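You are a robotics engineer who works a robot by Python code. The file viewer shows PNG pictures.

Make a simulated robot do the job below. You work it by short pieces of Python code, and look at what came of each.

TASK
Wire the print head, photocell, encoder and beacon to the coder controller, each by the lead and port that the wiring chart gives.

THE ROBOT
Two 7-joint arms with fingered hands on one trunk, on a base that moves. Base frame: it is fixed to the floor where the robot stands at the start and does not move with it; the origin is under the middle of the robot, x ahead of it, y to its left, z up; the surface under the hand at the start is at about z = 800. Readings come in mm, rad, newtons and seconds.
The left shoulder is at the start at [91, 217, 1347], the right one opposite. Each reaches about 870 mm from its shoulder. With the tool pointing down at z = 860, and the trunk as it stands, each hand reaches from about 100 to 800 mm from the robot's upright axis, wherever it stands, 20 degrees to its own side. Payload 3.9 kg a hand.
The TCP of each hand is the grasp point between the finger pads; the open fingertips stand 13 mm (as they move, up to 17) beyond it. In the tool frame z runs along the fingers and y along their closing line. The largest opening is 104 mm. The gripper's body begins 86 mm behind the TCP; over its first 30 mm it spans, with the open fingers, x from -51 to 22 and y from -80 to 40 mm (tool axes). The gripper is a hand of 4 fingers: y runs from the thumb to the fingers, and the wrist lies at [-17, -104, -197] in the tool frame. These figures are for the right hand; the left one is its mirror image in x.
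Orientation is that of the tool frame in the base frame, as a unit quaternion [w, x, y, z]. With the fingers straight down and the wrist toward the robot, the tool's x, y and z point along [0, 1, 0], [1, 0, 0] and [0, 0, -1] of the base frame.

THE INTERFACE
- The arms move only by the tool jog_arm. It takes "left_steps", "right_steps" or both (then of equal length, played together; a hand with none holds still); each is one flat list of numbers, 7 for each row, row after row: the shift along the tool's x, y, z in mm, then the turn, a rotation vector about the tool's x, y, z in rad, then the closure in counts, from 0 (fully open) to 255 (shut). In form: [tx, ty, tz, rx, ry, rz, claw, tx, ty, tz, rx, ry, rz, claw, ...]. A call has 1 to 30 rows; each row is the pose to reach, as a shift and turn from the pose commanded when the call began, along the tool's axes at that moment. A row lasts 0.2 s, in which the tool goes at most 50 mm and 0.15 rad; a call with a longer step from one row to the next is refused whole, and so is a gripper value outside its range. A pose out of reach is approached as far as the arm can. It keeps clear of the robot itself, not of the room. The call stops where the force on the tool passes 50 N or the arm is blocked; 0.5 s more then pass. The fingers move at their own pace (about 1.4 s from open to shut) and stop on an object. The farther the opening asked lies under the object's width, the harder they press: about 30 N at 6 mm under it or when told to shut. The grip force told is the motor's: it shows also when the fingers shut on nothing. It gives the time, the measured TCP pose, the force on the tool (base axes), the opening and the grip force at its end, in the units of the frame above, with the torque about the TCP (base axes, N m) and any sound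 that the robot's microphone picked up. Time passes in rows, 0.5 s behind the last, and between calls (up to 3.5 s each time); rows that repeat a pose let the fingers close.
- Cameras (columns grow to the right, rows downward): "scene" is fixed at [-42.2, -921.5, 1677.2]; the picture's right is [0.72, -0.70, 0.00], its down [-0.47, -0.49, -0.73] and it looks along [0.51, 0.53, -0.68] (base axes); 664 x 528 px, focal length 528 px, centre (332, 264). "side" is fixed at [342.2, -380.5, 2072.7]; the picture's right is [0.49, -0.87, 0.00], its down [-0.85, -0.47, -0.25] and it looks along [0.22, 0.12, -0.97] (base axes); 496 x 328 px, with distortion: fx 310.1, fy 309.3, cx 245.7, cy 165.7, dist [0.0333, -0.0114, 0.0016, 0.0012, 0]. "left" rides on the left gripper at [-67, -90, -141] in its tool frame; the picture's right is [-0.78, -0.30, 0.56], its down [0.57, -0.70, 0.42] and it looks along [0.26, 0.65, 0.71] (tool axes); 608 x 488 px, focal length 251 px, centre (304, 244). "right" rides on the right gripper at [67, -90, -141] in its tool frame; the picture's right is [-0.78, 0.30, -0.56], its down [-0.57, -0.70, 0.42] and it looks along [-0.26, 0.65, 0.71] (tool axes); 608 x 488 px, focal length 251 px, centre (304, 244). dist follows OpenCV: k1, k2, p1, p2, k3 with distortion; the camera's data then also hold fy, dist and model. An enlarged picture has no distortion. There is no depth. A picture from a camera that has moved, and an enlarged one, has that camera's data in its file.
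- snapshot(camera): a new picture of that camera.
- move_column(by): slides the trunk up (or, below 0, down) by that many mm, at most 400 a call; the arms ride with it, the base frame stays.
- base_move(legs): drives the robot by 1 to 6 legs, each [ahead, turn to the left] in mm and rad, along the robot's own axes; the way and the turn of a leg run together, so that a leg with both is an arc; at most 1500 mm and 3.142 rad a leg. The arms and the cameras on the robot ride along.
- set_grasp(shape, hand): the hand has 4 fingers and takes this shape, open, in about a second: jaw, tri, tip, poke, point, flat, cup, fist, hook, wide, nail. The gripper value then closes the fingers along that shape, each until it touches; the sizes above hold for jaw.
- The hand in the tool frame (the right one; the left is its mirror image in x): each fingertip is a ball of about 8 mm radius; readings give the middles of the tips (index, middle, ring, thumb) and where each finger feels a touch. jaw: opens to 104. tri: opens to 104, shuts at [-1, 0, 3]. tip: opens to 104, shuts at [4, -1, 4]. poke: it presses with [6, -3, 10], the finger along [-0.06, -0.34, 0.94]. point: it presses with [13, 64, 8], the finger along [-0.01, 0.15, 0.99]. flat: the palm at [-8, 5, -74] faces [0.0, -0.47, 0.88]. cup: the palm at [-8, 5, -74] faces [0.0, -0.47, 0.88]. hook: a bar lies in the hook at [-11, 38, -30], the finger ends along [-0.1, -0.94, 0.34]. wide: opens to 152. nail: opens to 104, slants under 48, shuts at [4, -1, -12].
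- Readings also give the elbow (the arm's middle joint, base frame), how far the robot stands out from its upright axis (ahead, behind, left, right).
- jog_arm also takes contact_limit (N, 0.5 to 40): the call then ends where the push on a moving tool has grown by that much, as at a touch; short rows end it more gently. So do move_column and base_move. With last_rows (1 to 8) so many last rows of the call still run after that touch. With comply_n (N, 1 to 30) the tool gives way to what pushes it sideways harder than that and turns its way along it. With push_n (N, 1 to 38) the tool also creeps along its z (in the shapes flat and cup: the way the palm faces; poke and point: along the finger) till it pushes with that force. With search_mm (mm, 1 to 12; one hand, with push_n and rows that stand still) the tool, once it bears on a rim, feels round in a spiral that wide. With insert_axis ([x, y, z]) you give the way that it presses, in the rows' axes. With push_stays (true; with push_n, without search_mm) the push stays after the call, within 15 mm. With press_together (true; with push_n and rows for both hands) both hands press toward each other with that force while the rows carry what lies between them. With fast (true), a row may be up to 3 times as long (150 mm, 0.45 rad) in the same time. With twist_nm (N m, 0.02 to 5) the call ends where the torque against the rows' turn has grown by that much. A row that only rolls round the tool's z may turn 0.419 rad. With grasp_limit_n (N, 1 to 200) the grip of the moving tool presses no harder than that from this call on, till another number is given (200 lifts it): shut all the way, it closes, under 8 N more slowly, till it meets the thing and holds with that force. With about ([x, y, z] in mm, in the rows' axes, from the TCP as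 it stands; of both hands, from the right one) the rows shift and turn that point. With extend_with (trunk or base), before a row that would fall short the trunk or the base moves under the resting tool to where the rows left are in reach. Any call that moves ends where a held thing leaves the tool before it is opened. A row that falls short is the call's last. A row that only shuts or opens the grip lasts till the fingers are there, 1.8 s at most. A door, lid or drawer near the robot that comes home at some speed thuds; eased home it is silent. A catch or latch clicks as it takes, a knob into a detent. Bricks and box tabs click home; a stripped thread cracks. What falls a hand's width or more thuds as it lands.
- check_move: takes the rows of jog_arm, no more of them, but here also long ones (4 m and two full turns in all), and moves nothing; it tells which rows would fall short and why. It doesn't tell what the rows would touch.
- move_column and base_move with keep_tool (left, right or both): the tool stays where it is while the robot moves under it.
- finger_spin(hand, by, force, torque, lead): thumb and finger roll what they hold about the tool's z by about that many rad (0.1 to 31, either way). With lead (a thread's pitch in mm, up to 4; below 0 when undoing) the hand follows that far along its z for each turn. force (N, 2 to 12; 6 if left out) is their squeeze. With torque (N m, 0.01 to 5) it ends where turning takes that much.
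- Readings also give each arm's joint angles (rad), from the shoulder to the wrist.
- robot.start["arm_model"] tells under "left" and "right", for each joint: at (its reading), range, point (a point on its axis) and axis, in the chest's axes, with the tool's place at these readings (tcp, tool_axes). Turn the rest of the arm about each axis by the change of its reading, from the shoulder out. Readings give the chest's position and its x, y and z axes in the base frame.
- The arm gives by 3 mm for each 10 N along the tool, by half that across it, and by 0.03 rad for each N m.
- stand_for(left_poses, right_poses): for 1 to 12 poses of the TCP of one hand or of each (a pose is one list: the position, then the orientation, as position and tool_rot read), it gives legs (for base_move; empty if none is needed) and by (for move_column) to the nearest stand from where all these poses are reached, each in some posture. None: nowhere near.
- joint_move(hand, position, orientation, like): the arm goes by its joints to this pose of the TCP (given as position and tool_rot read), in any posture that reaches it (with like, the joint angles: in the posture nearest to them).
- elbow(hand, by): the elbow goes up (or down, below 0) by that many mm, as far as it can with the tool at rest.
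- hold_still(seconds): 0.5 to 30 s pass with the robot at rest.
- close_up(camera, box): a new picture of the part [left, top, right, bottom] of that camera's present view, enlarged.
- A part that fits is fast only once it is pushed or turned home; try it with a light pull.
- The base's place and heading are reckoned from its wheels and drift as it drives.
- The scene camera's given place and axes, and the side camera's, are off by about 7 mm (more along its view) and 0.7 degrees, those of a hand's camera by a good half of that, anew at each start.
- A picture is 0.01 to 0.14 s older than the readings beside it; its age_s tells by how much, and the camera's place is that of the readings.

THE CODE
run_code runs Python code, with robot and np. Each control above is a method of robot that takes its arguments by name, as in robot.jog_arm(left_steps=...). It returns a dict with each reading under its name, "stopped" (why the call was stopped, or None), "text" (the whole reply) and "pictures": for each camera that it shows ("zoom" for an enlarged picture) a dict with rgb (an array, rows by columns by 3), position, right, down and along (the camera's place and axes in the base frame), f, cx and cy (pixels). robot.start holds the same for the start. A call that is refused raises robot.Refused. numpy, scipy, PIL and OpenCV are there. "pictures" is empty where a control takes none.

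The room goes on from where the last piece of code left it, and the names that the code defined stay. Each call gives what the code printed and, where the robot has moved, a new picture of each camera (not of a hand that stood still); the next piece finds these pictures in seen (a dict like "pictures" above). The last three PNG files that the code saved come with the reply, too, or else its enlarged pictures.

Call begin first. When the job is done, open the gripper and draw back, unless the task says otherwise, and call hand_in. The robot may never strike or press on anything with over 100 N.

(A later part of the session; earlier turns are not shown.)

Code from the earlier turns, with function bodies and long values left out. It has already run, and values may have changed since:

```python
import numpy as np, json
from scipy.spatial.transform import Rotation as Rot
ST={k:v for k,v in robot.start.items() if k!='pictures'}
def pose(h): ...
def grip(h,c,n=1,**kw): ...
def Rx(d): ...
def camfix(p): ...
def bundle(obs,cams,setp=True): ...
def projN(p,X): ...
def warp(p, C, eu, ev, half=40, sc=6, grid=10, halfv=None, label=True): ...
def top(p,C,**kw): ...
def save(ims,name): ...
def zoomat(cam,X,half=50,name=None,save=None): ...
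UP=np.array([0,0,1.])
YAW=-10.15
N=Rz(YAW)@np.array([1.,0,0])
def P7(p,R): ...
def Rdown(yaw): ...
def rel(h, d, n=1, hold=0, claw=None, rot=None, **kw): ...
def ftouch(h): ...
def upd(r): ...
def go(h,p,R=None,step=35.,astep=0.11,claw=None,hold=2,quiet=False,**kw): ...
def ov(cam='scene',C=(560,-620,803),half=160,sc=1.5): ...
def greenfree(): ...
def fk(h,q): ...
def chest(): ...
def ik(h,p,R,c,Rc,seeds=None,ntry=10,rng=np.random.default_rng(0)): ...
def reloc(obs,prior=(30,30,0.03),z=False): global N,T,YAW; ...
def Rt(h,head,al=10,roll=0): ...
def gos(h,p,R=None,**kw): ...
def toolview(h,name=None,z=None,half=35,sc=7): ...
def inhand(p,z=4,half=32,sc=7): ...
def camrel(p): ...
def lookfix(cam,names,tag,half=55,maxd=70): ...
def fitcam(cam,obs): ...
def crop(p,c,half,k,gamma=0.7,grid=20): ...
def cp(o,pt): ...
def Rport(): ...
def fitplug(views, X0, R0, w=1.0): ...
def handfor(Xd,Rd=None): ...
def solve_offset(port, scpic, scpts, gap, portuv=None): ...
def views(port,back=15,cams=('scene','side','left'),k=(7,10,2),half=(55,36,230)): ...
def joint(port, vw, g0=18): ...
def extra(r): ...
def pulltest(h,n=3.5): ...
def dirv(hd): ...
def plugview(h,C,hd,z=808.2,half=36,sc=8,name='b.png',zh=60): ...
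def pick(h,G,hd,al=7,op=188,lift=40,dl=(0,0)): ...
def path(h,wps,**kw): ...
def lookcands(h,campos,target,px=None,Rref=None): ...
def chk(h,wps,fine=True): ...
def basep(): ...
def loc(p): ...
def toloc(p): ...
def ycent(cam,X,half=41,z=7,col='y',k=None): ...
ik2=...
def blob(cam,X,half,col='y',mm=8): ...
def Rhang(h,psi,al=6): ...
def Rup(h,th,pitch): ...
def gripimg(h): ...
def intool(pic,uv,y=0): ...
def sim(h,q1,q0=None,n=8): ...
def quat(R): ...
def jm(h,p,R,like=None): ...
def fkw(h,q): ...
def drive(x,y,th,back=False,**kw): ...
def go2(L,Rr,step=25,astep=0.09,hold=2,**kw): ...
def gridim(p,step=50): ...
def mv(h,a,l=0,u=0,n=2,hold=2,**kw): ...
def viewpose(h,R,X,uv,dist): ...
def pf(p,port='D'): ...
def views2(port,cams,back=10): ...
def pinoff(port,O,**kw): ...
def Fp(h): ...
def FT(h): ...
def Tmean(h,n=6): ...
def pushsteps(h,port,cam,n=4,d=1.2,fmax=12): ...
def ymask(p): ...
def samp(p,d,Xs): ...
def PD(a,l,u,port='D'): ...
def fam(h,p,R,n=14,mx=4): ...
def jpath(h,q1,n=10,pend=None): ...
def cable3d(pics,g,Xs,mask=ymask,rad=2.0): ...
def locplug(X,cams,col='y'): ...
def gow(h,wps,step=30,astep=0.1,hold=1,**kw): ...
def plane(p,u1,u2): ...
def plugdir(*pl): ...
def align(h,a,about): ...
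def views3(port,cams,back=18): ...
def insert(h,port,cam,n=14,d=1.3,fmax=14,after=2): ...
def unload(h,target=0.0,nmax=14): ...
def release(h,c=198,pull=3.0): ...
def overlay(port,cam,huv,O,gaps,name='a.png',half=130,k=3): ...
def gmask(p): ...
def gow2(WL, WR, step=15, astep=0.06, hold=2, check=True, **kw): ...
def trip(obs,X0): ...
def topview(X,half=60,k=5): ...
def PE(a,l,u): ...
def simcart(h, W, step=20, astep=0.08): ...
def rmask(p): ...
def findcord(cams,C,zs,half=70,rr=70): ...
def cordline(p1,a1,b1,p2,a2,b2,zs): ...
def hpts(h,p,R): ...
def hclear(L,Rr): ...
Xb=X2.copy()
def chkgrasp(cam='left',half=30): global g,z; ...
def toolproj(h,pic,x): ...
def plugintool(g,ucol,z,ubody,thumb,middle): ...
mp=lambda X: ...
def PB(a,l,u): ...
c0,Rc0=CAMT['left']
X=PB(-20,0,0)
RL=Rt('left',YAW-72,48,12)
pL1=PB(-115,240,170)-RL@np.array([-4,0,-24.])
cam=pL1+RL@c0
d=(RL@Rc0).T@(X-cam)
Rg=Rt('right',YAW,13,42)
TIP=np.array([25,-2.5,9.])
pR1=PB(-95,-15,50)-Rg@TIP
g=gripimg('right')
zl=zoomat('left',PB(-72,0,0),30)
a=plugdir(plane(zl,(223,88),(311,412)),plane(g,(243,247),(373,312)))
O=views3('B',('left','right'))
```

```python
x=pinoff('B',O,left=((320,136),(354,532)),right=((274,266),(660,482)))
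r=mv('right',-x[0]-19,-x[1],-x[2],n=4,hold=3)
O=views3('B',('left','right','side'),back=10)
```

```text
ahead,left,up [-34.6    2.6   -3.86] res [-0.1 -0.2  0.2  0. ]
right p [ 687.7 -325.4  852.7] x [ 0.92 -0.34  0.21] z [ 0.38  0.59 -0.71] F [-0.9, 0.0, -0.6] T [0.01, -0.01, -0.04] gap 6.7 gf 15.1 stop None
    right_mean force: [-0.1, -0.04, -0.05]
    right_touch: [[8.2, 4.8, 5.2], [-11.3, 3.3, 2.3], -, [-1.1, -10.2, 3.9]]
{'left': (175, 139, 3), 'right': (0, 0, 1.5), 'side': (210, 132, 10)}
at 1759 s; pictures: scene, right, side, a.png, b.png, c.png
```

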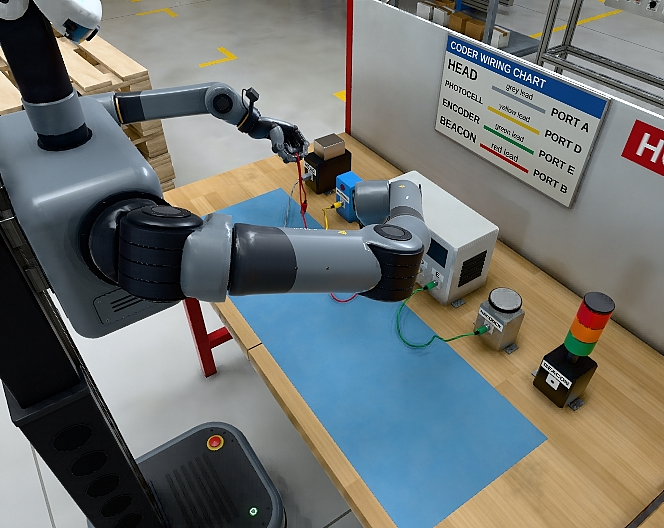

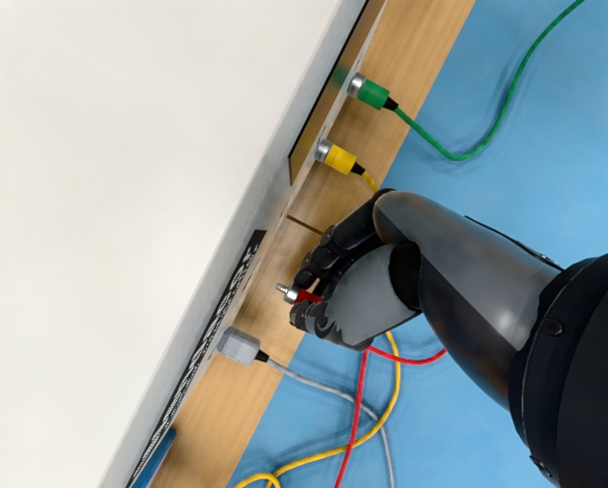

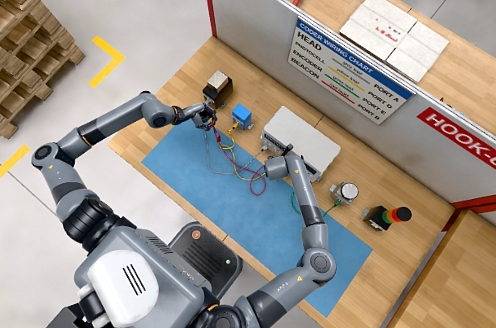

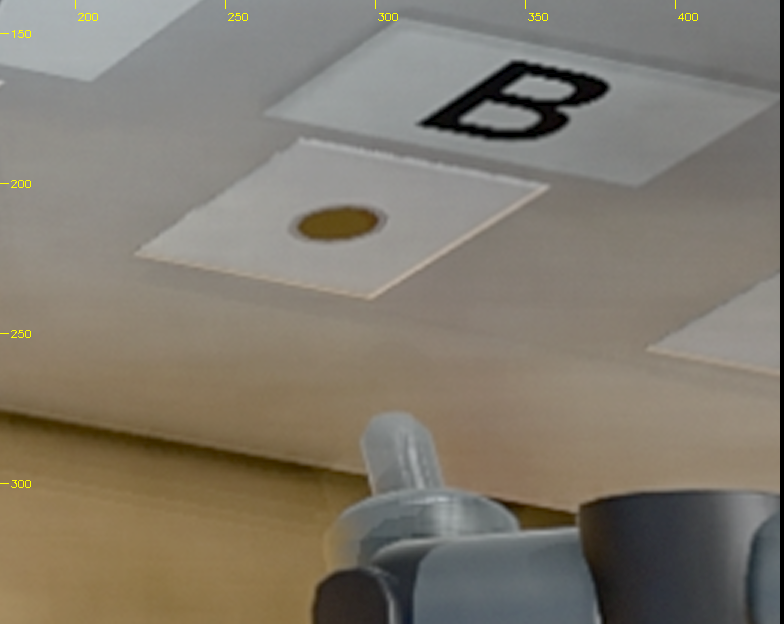

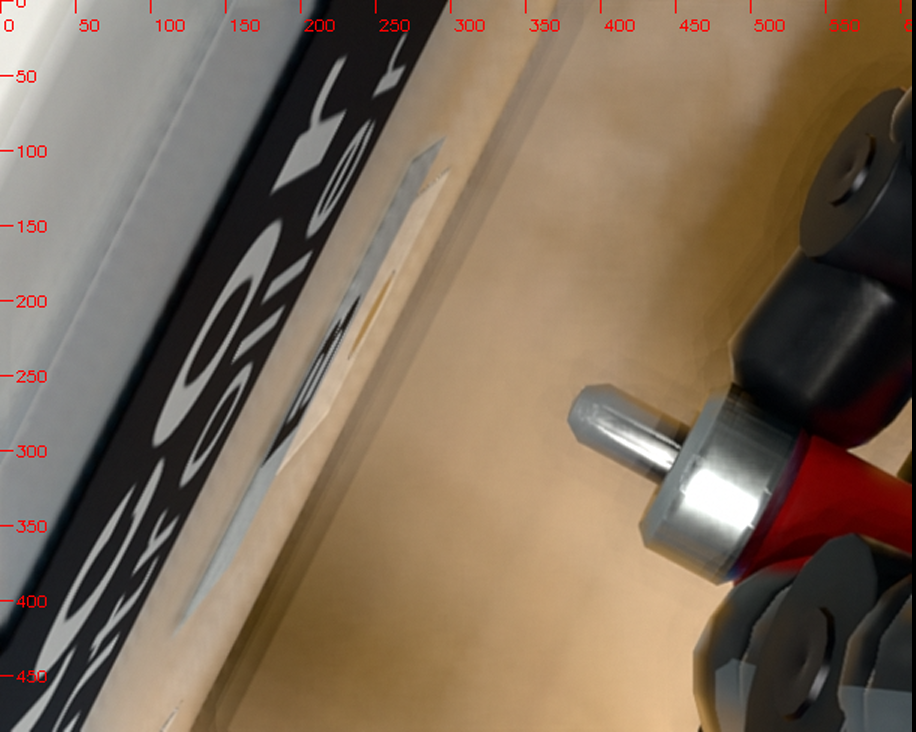

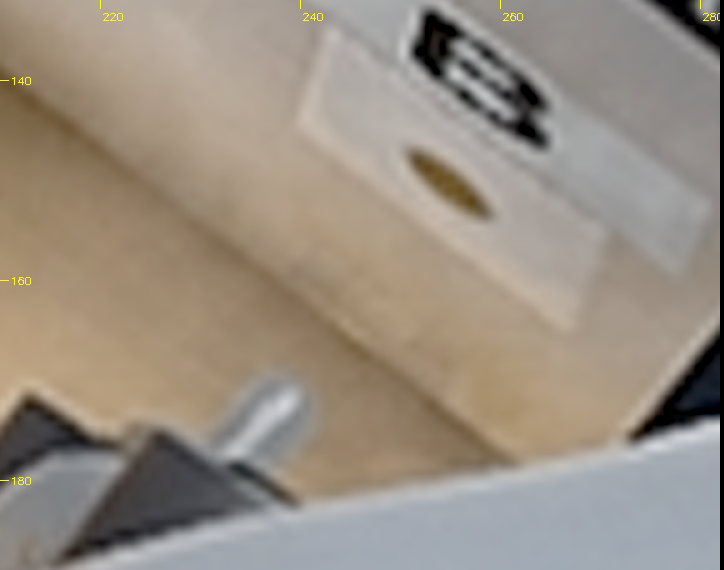

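```python
x=pinoff('B',O,left=((338,223),(393,421)),right=((372,315),(578,408)),side=((450,184),(291,385)))
r=mv('right',-x[0]-5,-x[1],-x[2],n=4,hold=3)
O=views3('B',('left','side'),back=5)
```

```text
ahead,left,up [-18.17  -0.66   0.1 ] res [-0.2 -0.2  0.3  0.2  0.7  0.3]
right p [ 700.3 -325.6  853. ] x [ 0.92 -0.34  0.21] z [ 0.38  0.59 -0.71] F [0.7, 0.1, 0.4] T [0.02, -0.01, 0.0] gap 6.7 gf 15.0 stop None
    right_mean force: [0.1, -0.07, -0.19]
    right_touch: [[8.5, 5.6, 4.6], [-11.0, 2.7, 3.2], -, [-0.3, -10.2, 3.5]]
{'left': (176, 140, 3), 'side': (214, 133, 10)}
at 1761 s; pictures: scene, right, side, a.png, b.png
```

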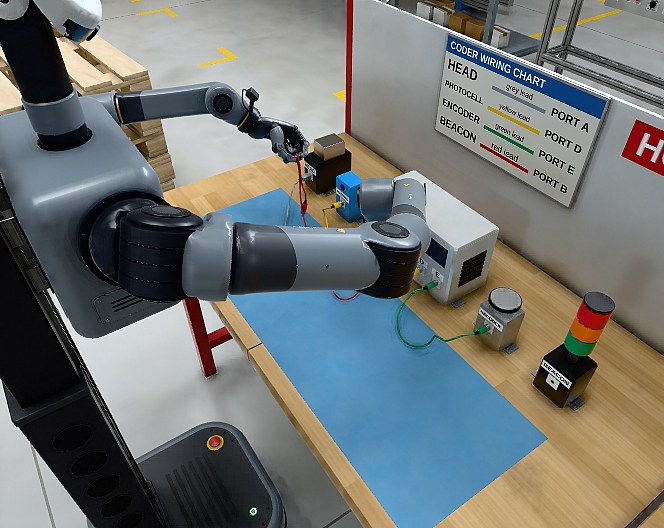

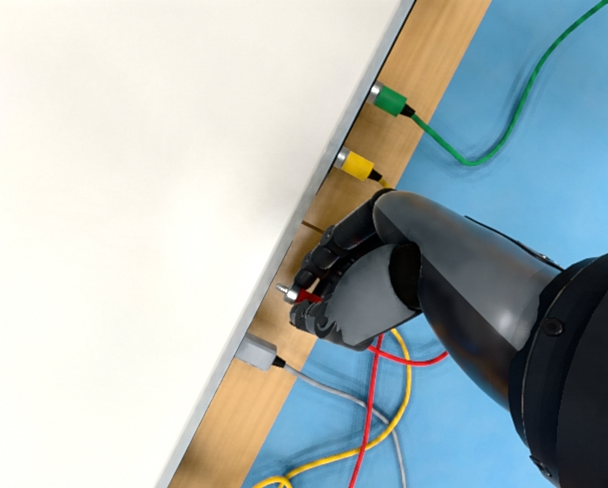

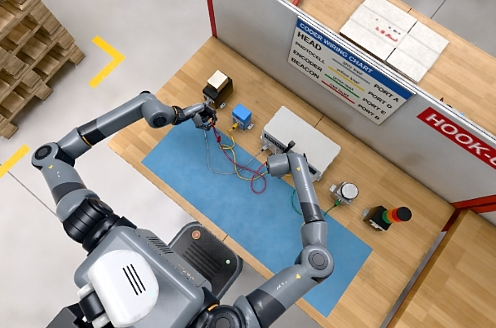

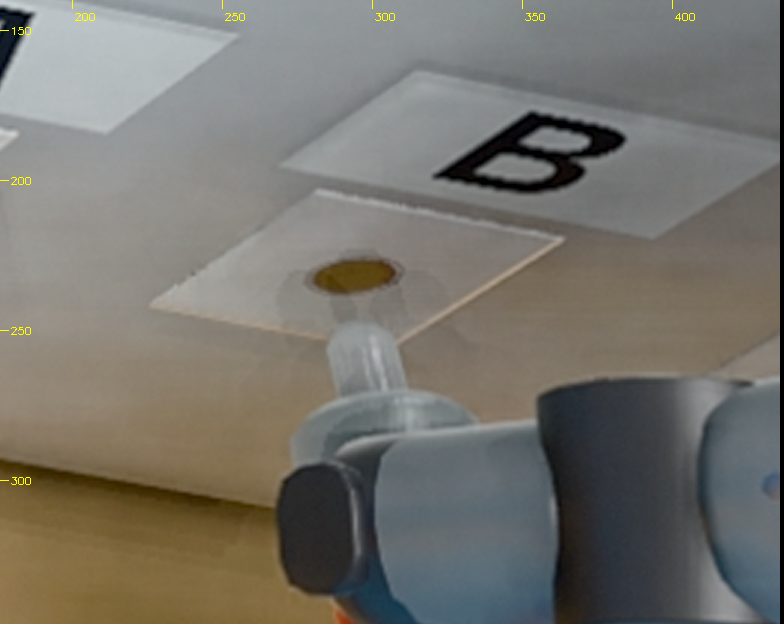

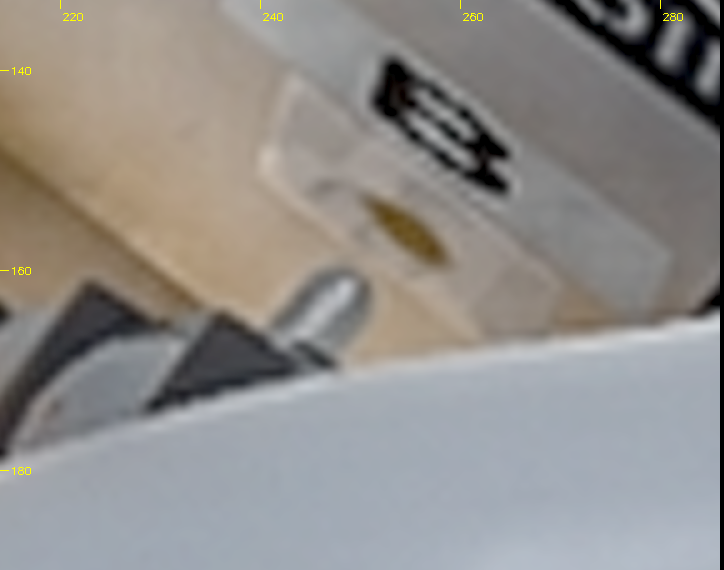

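```python
x=pinoff('B',O,left=((355,275),(358,331)),side=((405,231),(351,279)))
r=mv('right',-x[0]-2,-x[1],-x[2],n=2,hold=2)
s=insert('right','B','left',n=6,fmax=10)
```

```text
ahead,left,up [-5.21  0.73 -0.37] res [-0.  -0.2 -0.2  0.5]
right p [ 703.8 -329.   853.6] x [ 0.92 -0.34  0.21] z [ 0.38  0.59 -0.71] F [-0.1, -0.6, 0.0] T [-0.01, 0.01, 0.01] gap 6.7 gf 15.3 stop None
    right_mean force: [-0.08, 0.23, -0.33]
    right_touch: [[7.7, 5.0, 4.7], [-10.1, 3.2, 3.0], -, [-1.4, -9.4, 4.6]]
0 [-0.  -0.3 -0.2] [ 0.02  0.   -0.03] 6.7 14.9 [4.5, 3.7, None, 4.3]  
1 [-1.2 -0.7 -0.6] [-0.02  0.02 -0.01] 6.7 14.8 [4.9, 3.6, None, 4.1]  
2 [-2.2 -0.1 -0.4] [-0.02  0.03  0.01] 6.7 15.2 [4.6, 3.1, None, 4.4]  
3 [-2.7 -0.6 -0.8] [-0.03  0.03  0.01] 6.7 14.7 [5.4, 3.2, None, 3.9]  
4 [-4.5 -0.3 -0.7] [-0.    0.01  0.06] 6.7 15.2 [4.7, 3.1, None, 4.4]  
5 [-5.6  0.3  0. ] [ 0.01 -0.01  0.03] 6.7 15.0 [4.8, 2.2, None, 4.6]
at 1769 s; pictures: scene, right, side, a.png
```

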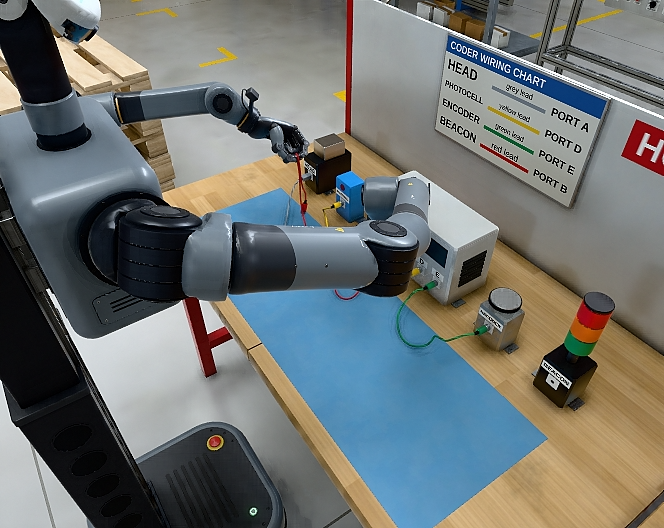

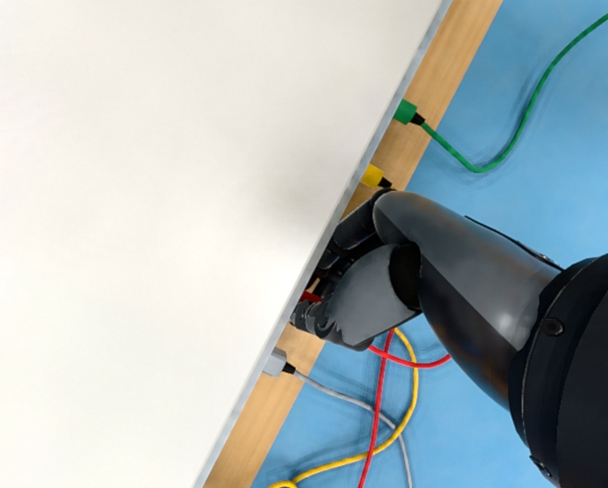

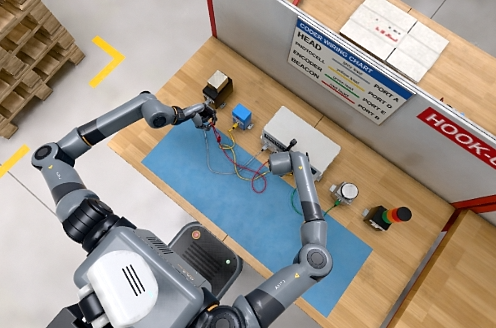

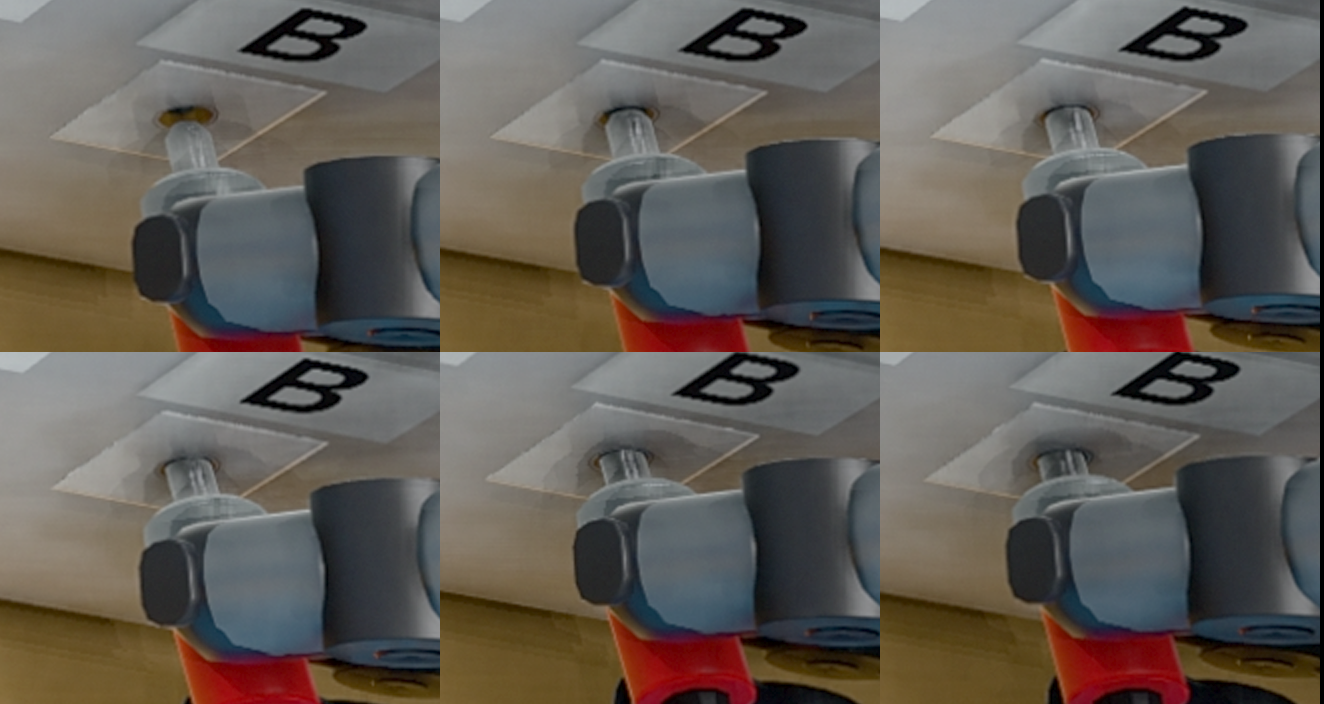

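```python
r=grip('right',255,n=2,grasp_limit_n=22)
s=insert('right','B','left',n=12,fmax=14,after=3);print(s)
```

```text
0 [-7.3 -1.   0.4] [-0.03  0.   -0.01] 5.9 22.4 [5.2, 2.8, None, 4.1]  
1 [-8.1 -1.  -0.1] [-0.04 -0.02  0.06] 5.9 21.1 [5.4, 3.3, None, 3.6]  
2 [-8.8 -1.7  0.2] [-0.04  0.01  0.03] 5.9 21.8 [4.3, 2.3, None, 3.7]  
3 [-10.5  -1.5   0.4] [-0.02  0.02  0.05] 5.6 21.6 [4.7, 3.4, None, 4.5]  
4 [-12.2  -1.9   0.8] [0.03 0.02 0.02] 5.0 21.7 [4.9, 2.8, None, 3.4]  
5 [-10.   -1.    0.4] [-0.01 -0.    0.05] 4.6 21.7 [5.9, 2.9, None, 3.7]  ['heard: snap']
6 [-11.2  -1.2   0.3] [0.   0.   0.02] 4.6 22.1 [5.6, 2.9, None, 3.8]  
7 [-13.1  -1.4   0.5] [-0.01 -0.01  0.04] 4.6 22.3 [6.9, 3.1, None, 4.4]  
8 [-15.5  -1.9   0.5] [-0.02 -0.01  0.02] 4.5 22.5 [4.4, 2.9, None, 4.1]  
True
at 1782 s; pictures: scene, right, side, a.png
```

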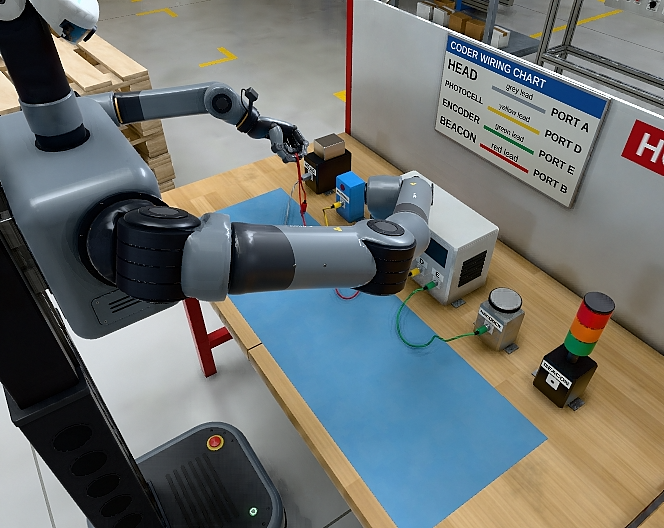

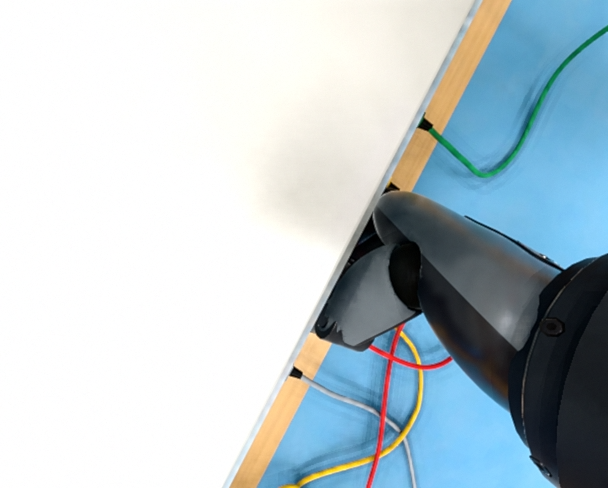

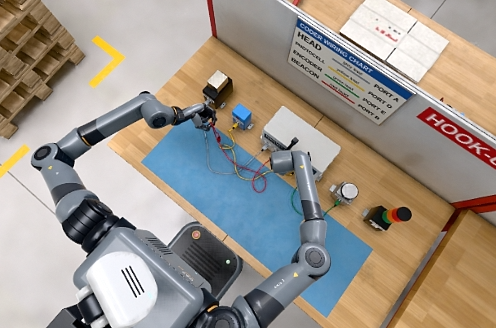

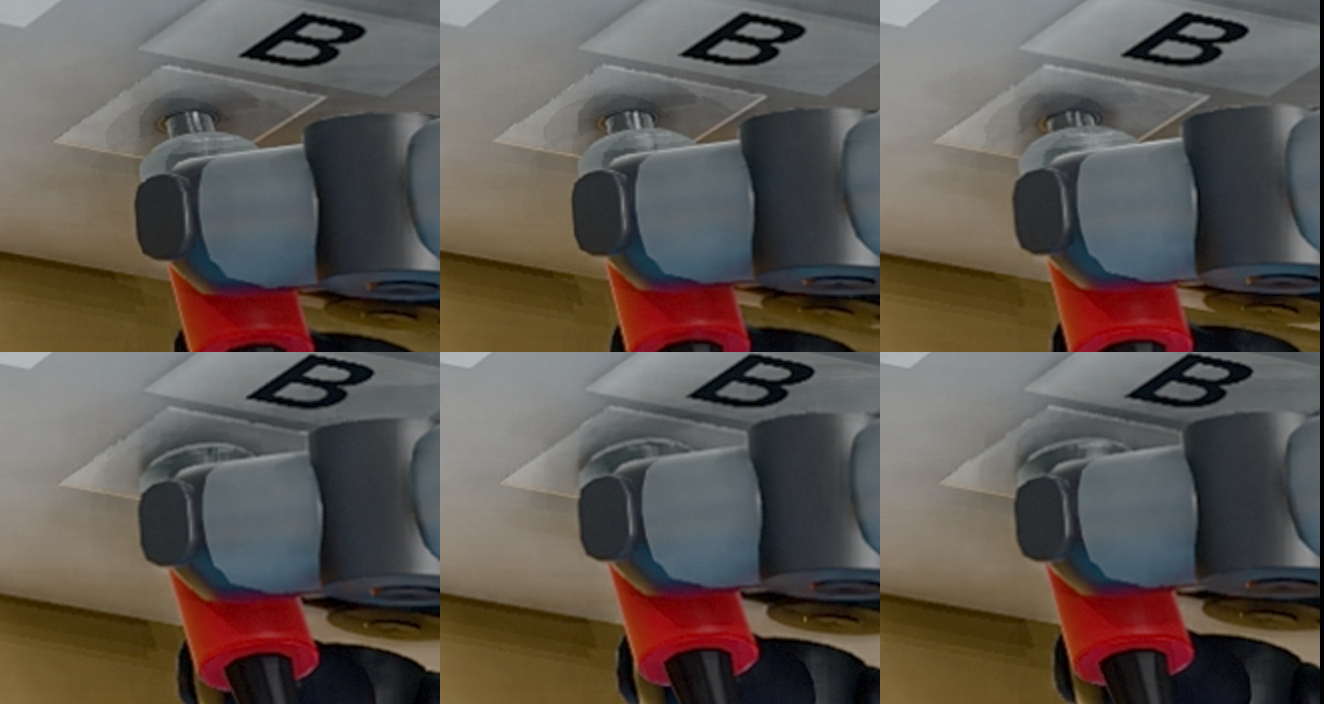

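```python
unload('right',2.5)
r=mv('right',1.0,n=1,hold=1)
r=grip('right',198,n=2)
p,R=pose('right')
r=rel('right',-R[:,2]*11-N*2,n=3,hold=0,contact_limit=3)
r=mv('right',-8,-4,30,n=4,hold=0,contact_limit=3)
r=mv('right',-40,-20,60,n=4,hold=1,contact_limit=4)
O=views3('B',('left','side'),back=12)
```

```text
force [4.1 1.8 0.5] steps 9
right p [ 714.3 -330.9  853.8] x [ 0.92 -0.34  0.21] z [ 0.38  0.58 -0.71] F [2.1, 0.1, -0.2] T [-0.04, -0.04, -0.04] gap 5.0 gf 21.8 stop None
    right_touch: [[6.7, 3.9, 6.0], [-11.8, 2.9, 3.4], -, [-0.5, -10.4, 4.1]]
right p [ 707.4 -337.1  860.6] x [ 0.92 -0.34  0.21] z [ 0.38  0.59 -0.71] F [-0.6, 0.5, -0.1] T [0.02, 0.02, 0.0] gap 24.4 gf 0.1 stop None
right p [ 698.9 -340.4  889.3] x [ 0.92 -0.34  0.21] z [ 0.38  0.59 -0.71] F [0.2, -0.6, 0.0] T [0.01, -0.01, -0.03] gap 24.4 gf 0.0 stop None
right p [ 656.7 -350.7  951.2] x [ 0.92 -0.34  0.21] z [ 0.38  0.59 -0.71] F [0.8, 0.4, -0.2] T [-0.02, 0.04, -0.02] gap 24.4 gf 0.0 stop None
{'left': (174, 139, 3), 'side': (214, 134, 10)}
at 1799 s; pictures: scene, right, side, a.png, b.png
```

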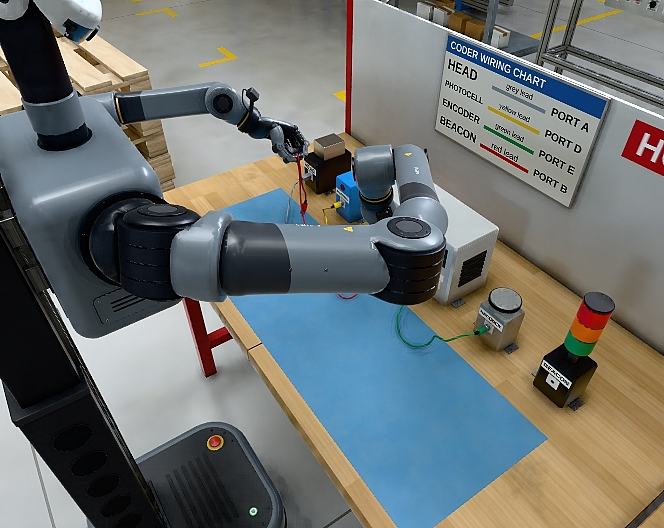

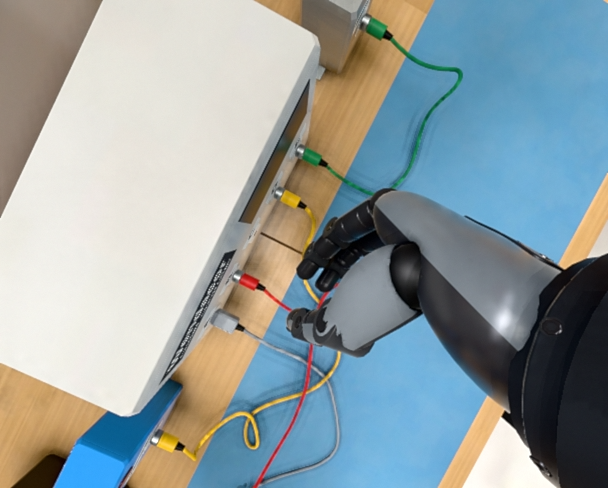

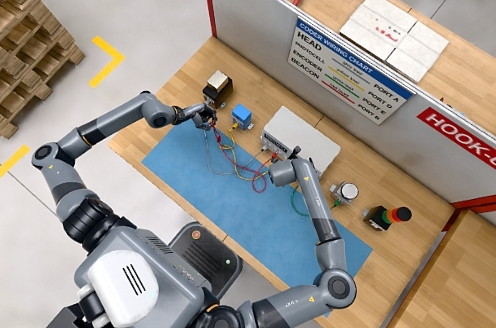

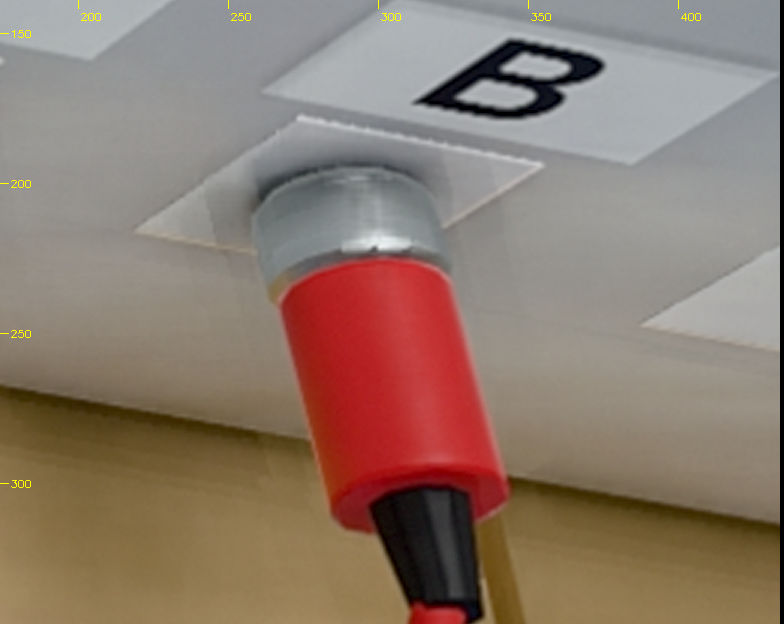

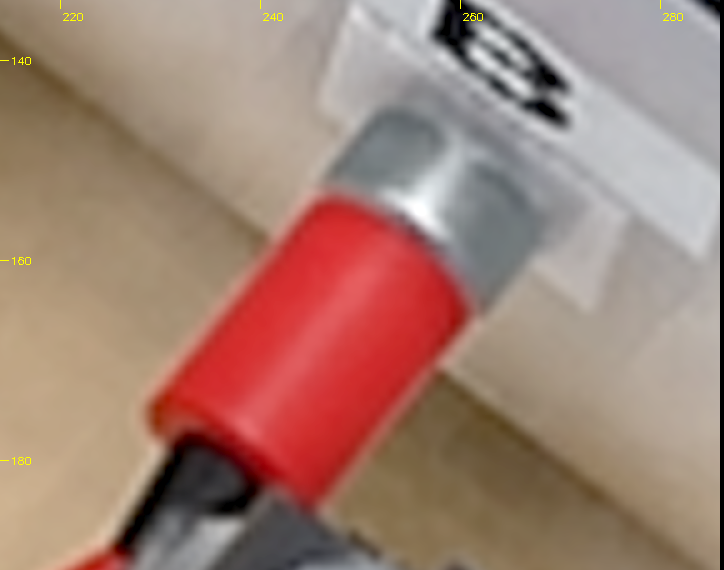

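```python
overlay('B','left',(337,201),O,(0,1.5),name='a.png')
ring=pose('left')[0]+pose('left')[1]@np.array([-4,0,-24.])
a=zoomat('scene',ring-UP*110,70);b=zoomat('side',PB(-130,100,0),62);save([a['rgb'],b['rgb']],'b.png')
```

```text
at 1799 s; pictures: a.png, b.png
```

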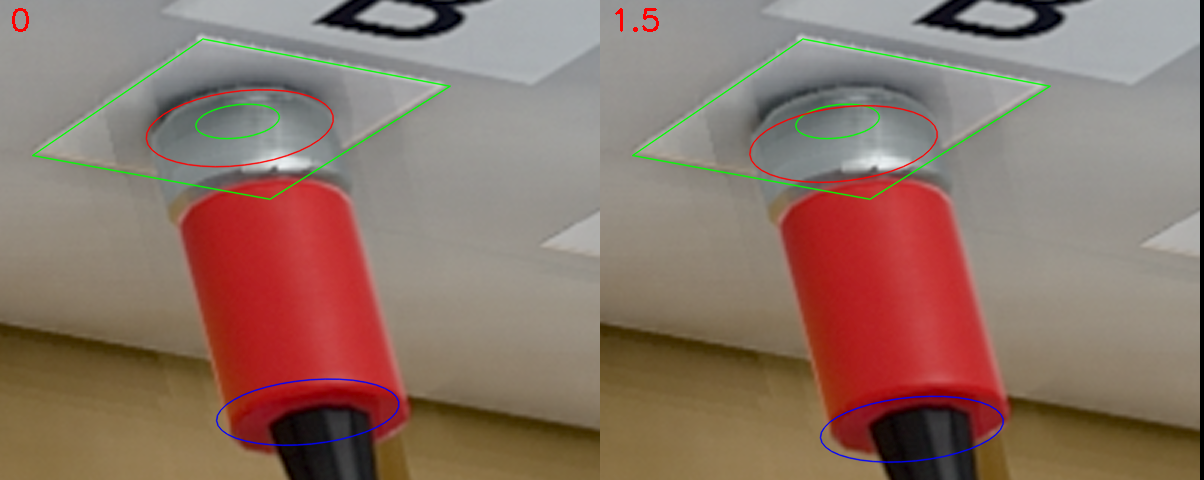

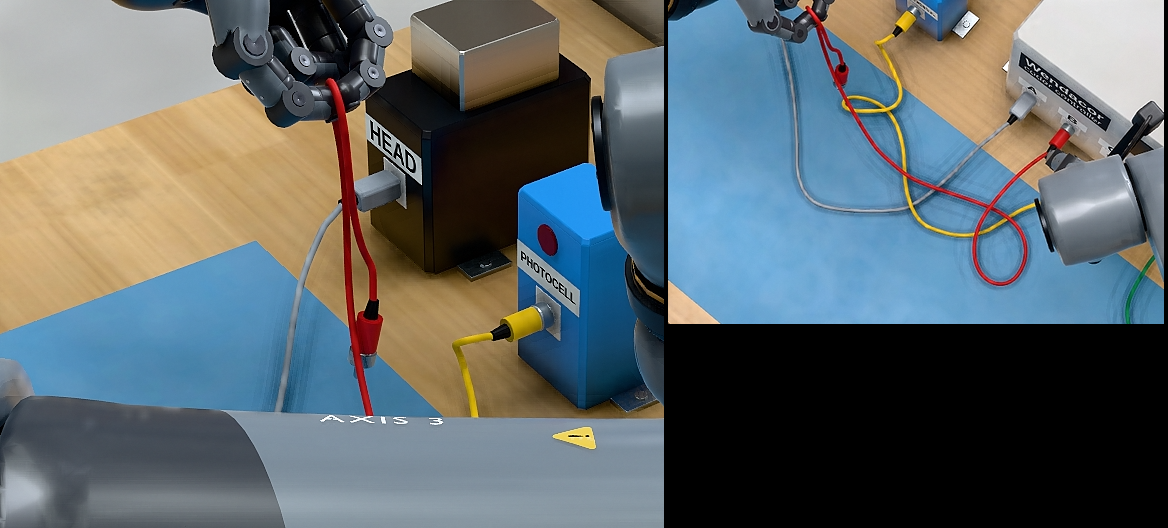

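```python
ringT=PB(-215,-300,270);RL1=Rt('left',YAW-70,28,8);pL1=ringT-RL1@np.array([-4,0,-24.])
X1=ringT-UP*165;PSI=YAW+38;Rh=Rhang('right',PSI,11);pw=X1-dirv(PSI)*125
q1=min([o[1] for o in ik2('right',pw,Rh,ntry=24)],key=lambda q:np.abs(q-[0.6,1.5,-1.6,2.0,0.2,0.8,-1.1]).sum());print(q1,ST['right_joint angles'])
W=jpath('right',q1,n=12,pend=(pw,Rh))
for w in W: print(pf(w[0],'B'),(Rport().T@w[1][:,0]).round(2),(Rport().T@w[1][:,2]).round(2),[pf(c_,'B').tolist() for c_,r_ in hpts('right',*w)[8:9]])
print(chk('right',W))
pL,RL=pose('left');rv=Rot.from_matrix(RL.T@RL1).as_rotvec()
ss=(1-np.cos(np.linspace(0,np.pi,21)[1:]))/2
WL=[(pL+(pL1-pL)*s+(UP*170-N*70)*np.sin(np.pi*s),RL@Rot.from_rotvec(rv*s).as_matrix()) for s in ss]
print([round(np.linalg.norm(w[0]-PB(-38,0,0))) for w in WL]);print(chk('left',WL));simcart('left',WL[4::5])
```

```text
[ 0.5   1.9  -1.75  1.8   0.28  1.44 -1.13] [1.279, 0.911, -1.349, 1.585, -1.775, 1.194, -0.438]
[-111.  -73.   71.] [ 0.97 -0.22  0.  ] [ 0.15  0.66 -0.73] [[-53.0, -117.0, 236.0]]
[-153. -102.   50.] [ 0.94 -0.28 -0.2 ] [ 0.06  0.69 -0.72] [[-68.0, -159.0, 199.0]]
[-193. -127.   39.] [ 0.86 -0.33 -0.38] [-0.02  0.74 -0.68] [[-87.0, -200.0, 166.0]]
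[-229. -148.   36.] [ 0.75 -0.37 -0.55] [-0.06  0.79 -0.61] [[-111.0, -240.0, 137.0]]
[-258. -167.   39.] [ 0.62 -0.38 -0.69] [-0.06  0.85 -0.53] [[-138.0, -279.0, 112.0]]
[-281. -185.   46.] [ 0.47 -0.38 -0.8 ] [-0.02  0.9  -0.44] [[-167.0, -317.0, 92.0]]
[-296. -204.   56.] [ 0.32 -0.36 -0.88] [ 0.06  0.93 -0.36] [[-199.0, -355.0, 77.0]]
[-305. -227.   67.] [ 0.18 -0.32 -0.93] [ 0.18  0.94 -0.29] [[-232.0, -392.0, 66.0]]
[-309. -255.   78.] [ 0.06 -0.27 -0.96] [ 0.33  0.92 -0.23] [[-266.0, -429.0, 59.0]]
[-310. -288.   87.] [-0.04 -0.21 -0.98] [ 0.48  0.85 -0.2 ] [[-301.0, -466.0, 57.0]]
[-310. -329.   96.] [-0.11 -0.16 -0.98] [ 0.64  0.75 -0.19] [[-338.0, -503.0, 59.0]]
[-314. -377.  105.] [-0.15 -0.12 -0.98] [ 0.77  0.6  -0.19] [[-377.0, -541.0, 66.0]]
every row is in reach
[281, 282, 285, 292, 306, 327, 352, 378, 402, 420, 431, 435, 435, 433, 431, 430, 430, 431, 433, 433]
left hand would fall short: row 15, 16, 17, 18, 19, 20 (row 15: the arm would meet the other arm; short by 19.0 mm and 0.017 rad; the last pose is in reach with the trunk moved by 150.0 mm; with extend_with the robot looks for a place from which the rows are in reach)
[ 491.  146. 1090.] [ 0.19  1.32 -0.09  2.18 -1.84  0.96 -1.77] 0.33
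[ 415.  -42. 1219.] [ 1.22  0.82 -0.55  2.22 -2.01  1.72 -1.14] 0.28
[ 416. -231. 1159.] [ 1.53  0.23 -0.92  1.7  -2.28  1.73 -1.02] 0.28
[ 432. -309. 1098.] [ 1.57 -0.02 -1.03  1.34 -2.37  1.59 -1.07] 0.38
at 1799 s; pictures: scene, side
```

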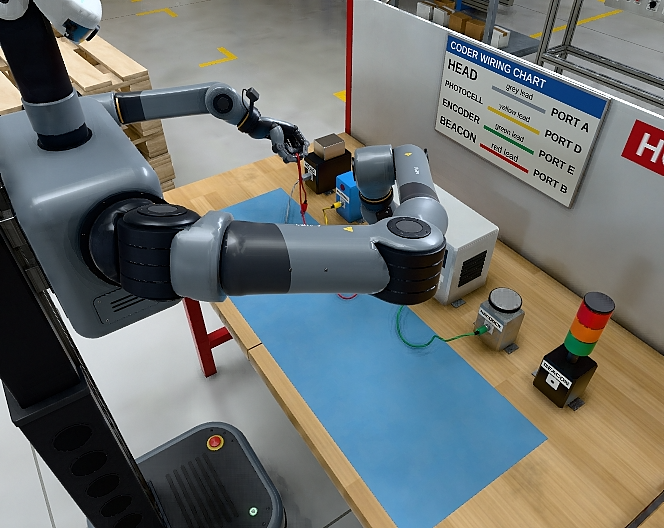

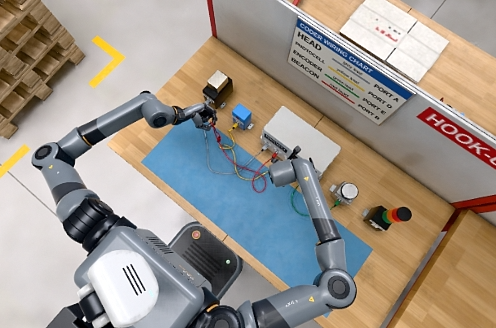

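```python
r=grip('right',165,n=1,grasp_limit_n=15)
W2=[(p_+UP*65*np.sin(np.pi*(i+1)/12)**0.7 if i<11 else p_,R_) for i,(p_,R_) in enumerate(W)]
r=gow('right',W2,step=30,astep=0.1,hold=1)
t=chk('left',WL);print(t)
if t.startswith('every'):
    pL,RL=pose('left')
    ss=(1-np.cos(np.linspace(0,np.pi,45)[1:]))/2
    WL=[(pL+(pL1-pL)*s+(UP*170-N*70)*np.sin(np.pi*s),RL@Rot.from_rotvec(rv*s).as_matrix()) for s in ss]
    r=gow('left',WL,step=35,astep=0.11,hold=1)
    r=upd(robot.hold_still(seconds=10))
    a=zoomat('scene',X1+UP*30,90);b=zoomat('side',PB(-160,-130,0),70);save([a['rgb'],b['rgb']],'b.png')
```

```text
right p [ 352.8 -638.2  955.3] x [-0.17 -0.08 -0.98] z [ 0.88  0.44 -0.19] F [-0.3, -0.4, 0.3] T [-0.01, 0.0, 0.02] gap 37.0 gf 0.2 stop None
   q [0.236, 1.904, -1.484, 1.796, 0.295, 1.435, -1.121] ['time_s: 1809.3', 'stops so far: 1']
every row is in reach
left p [ 463.3 -588.5 1097.6] x [-0.21  0.86 -0.46] z [-0.05 -0.48 -0.88] F [-0.7, -0.7, 0.1] T [-0.02, -0.04, 0.01] gap 0.0 gf 3.2 stop None
   q [1.665, 0.019, -1.112, 1.328, -2.246, 1.531, -1.011] ['time_s: 1819.1', 'stops so far: 1']
at 1829 s; pictures: scene, right, left, side, b.png
```

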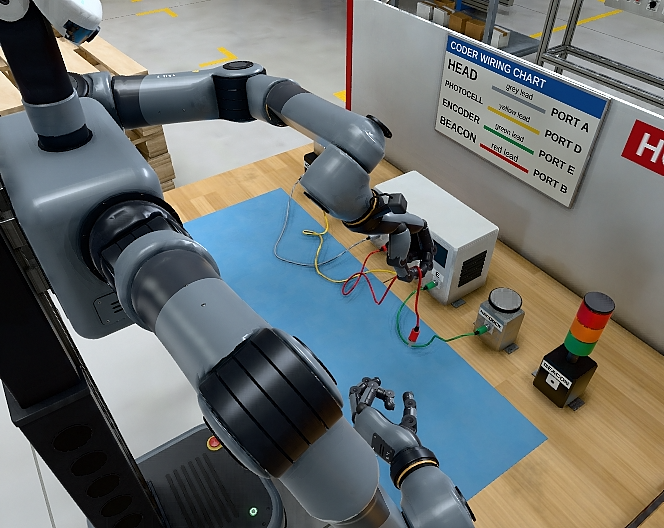

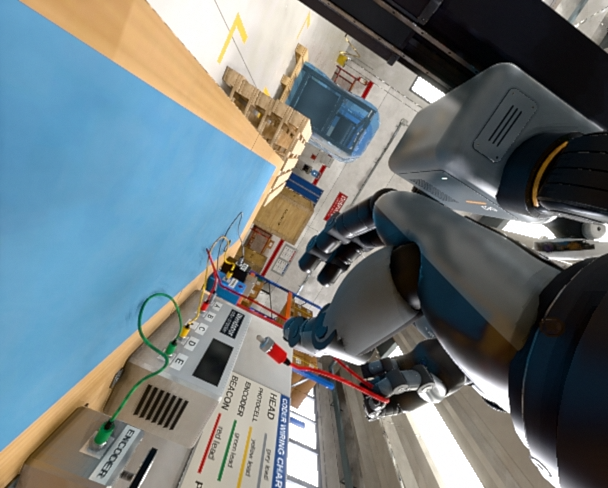

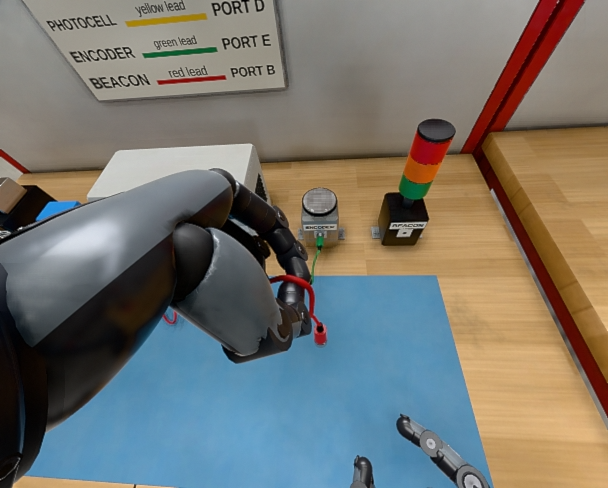

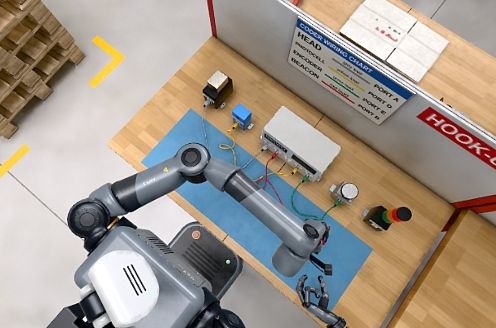

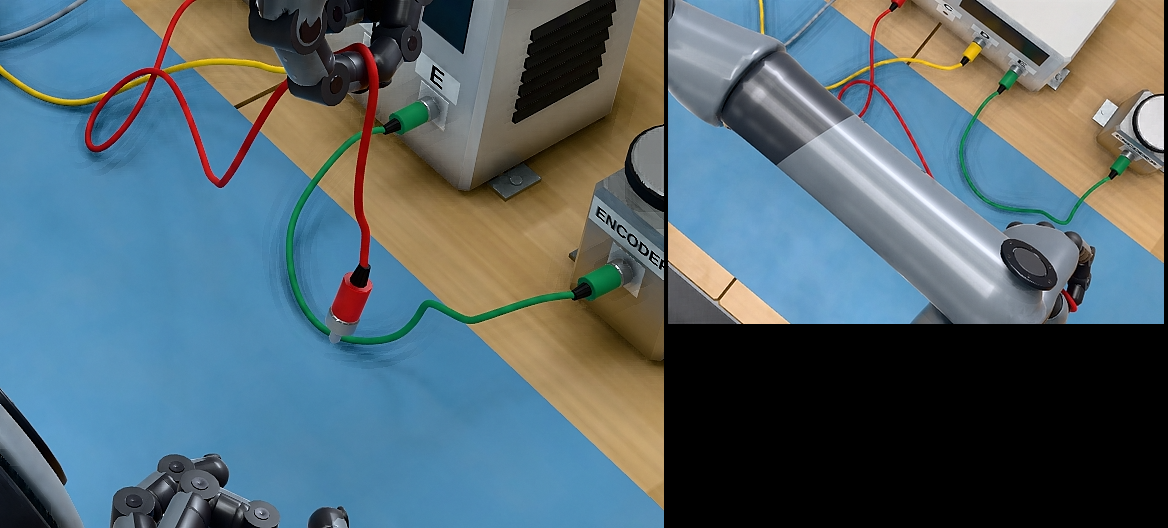

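```python
for i in range(2):
    Xb,ps=locplug(X1 if i==0 else Xb,['scene','right','left'],'r');r=upd(robot.hold_still(seconds=0.6))
save([gridim(ps[0])[:488],gridim(ps[1])],'a.png');save([gridim(ps[2])],'b.png')
```

```text
plug [ 458.75 -597.01  975.09] [-218. -213.  124.] res [-0.8  0.4  0.6 -1.3  1.2 -2. ]
plug [ 458.61 -597.01  975.1 ] [-218. -213.  124.] res [-0.9  0.4  0.5 -1.4  1.3 -2. ]
at 1830 s; pictures: scene, side, a.png, b.png
```

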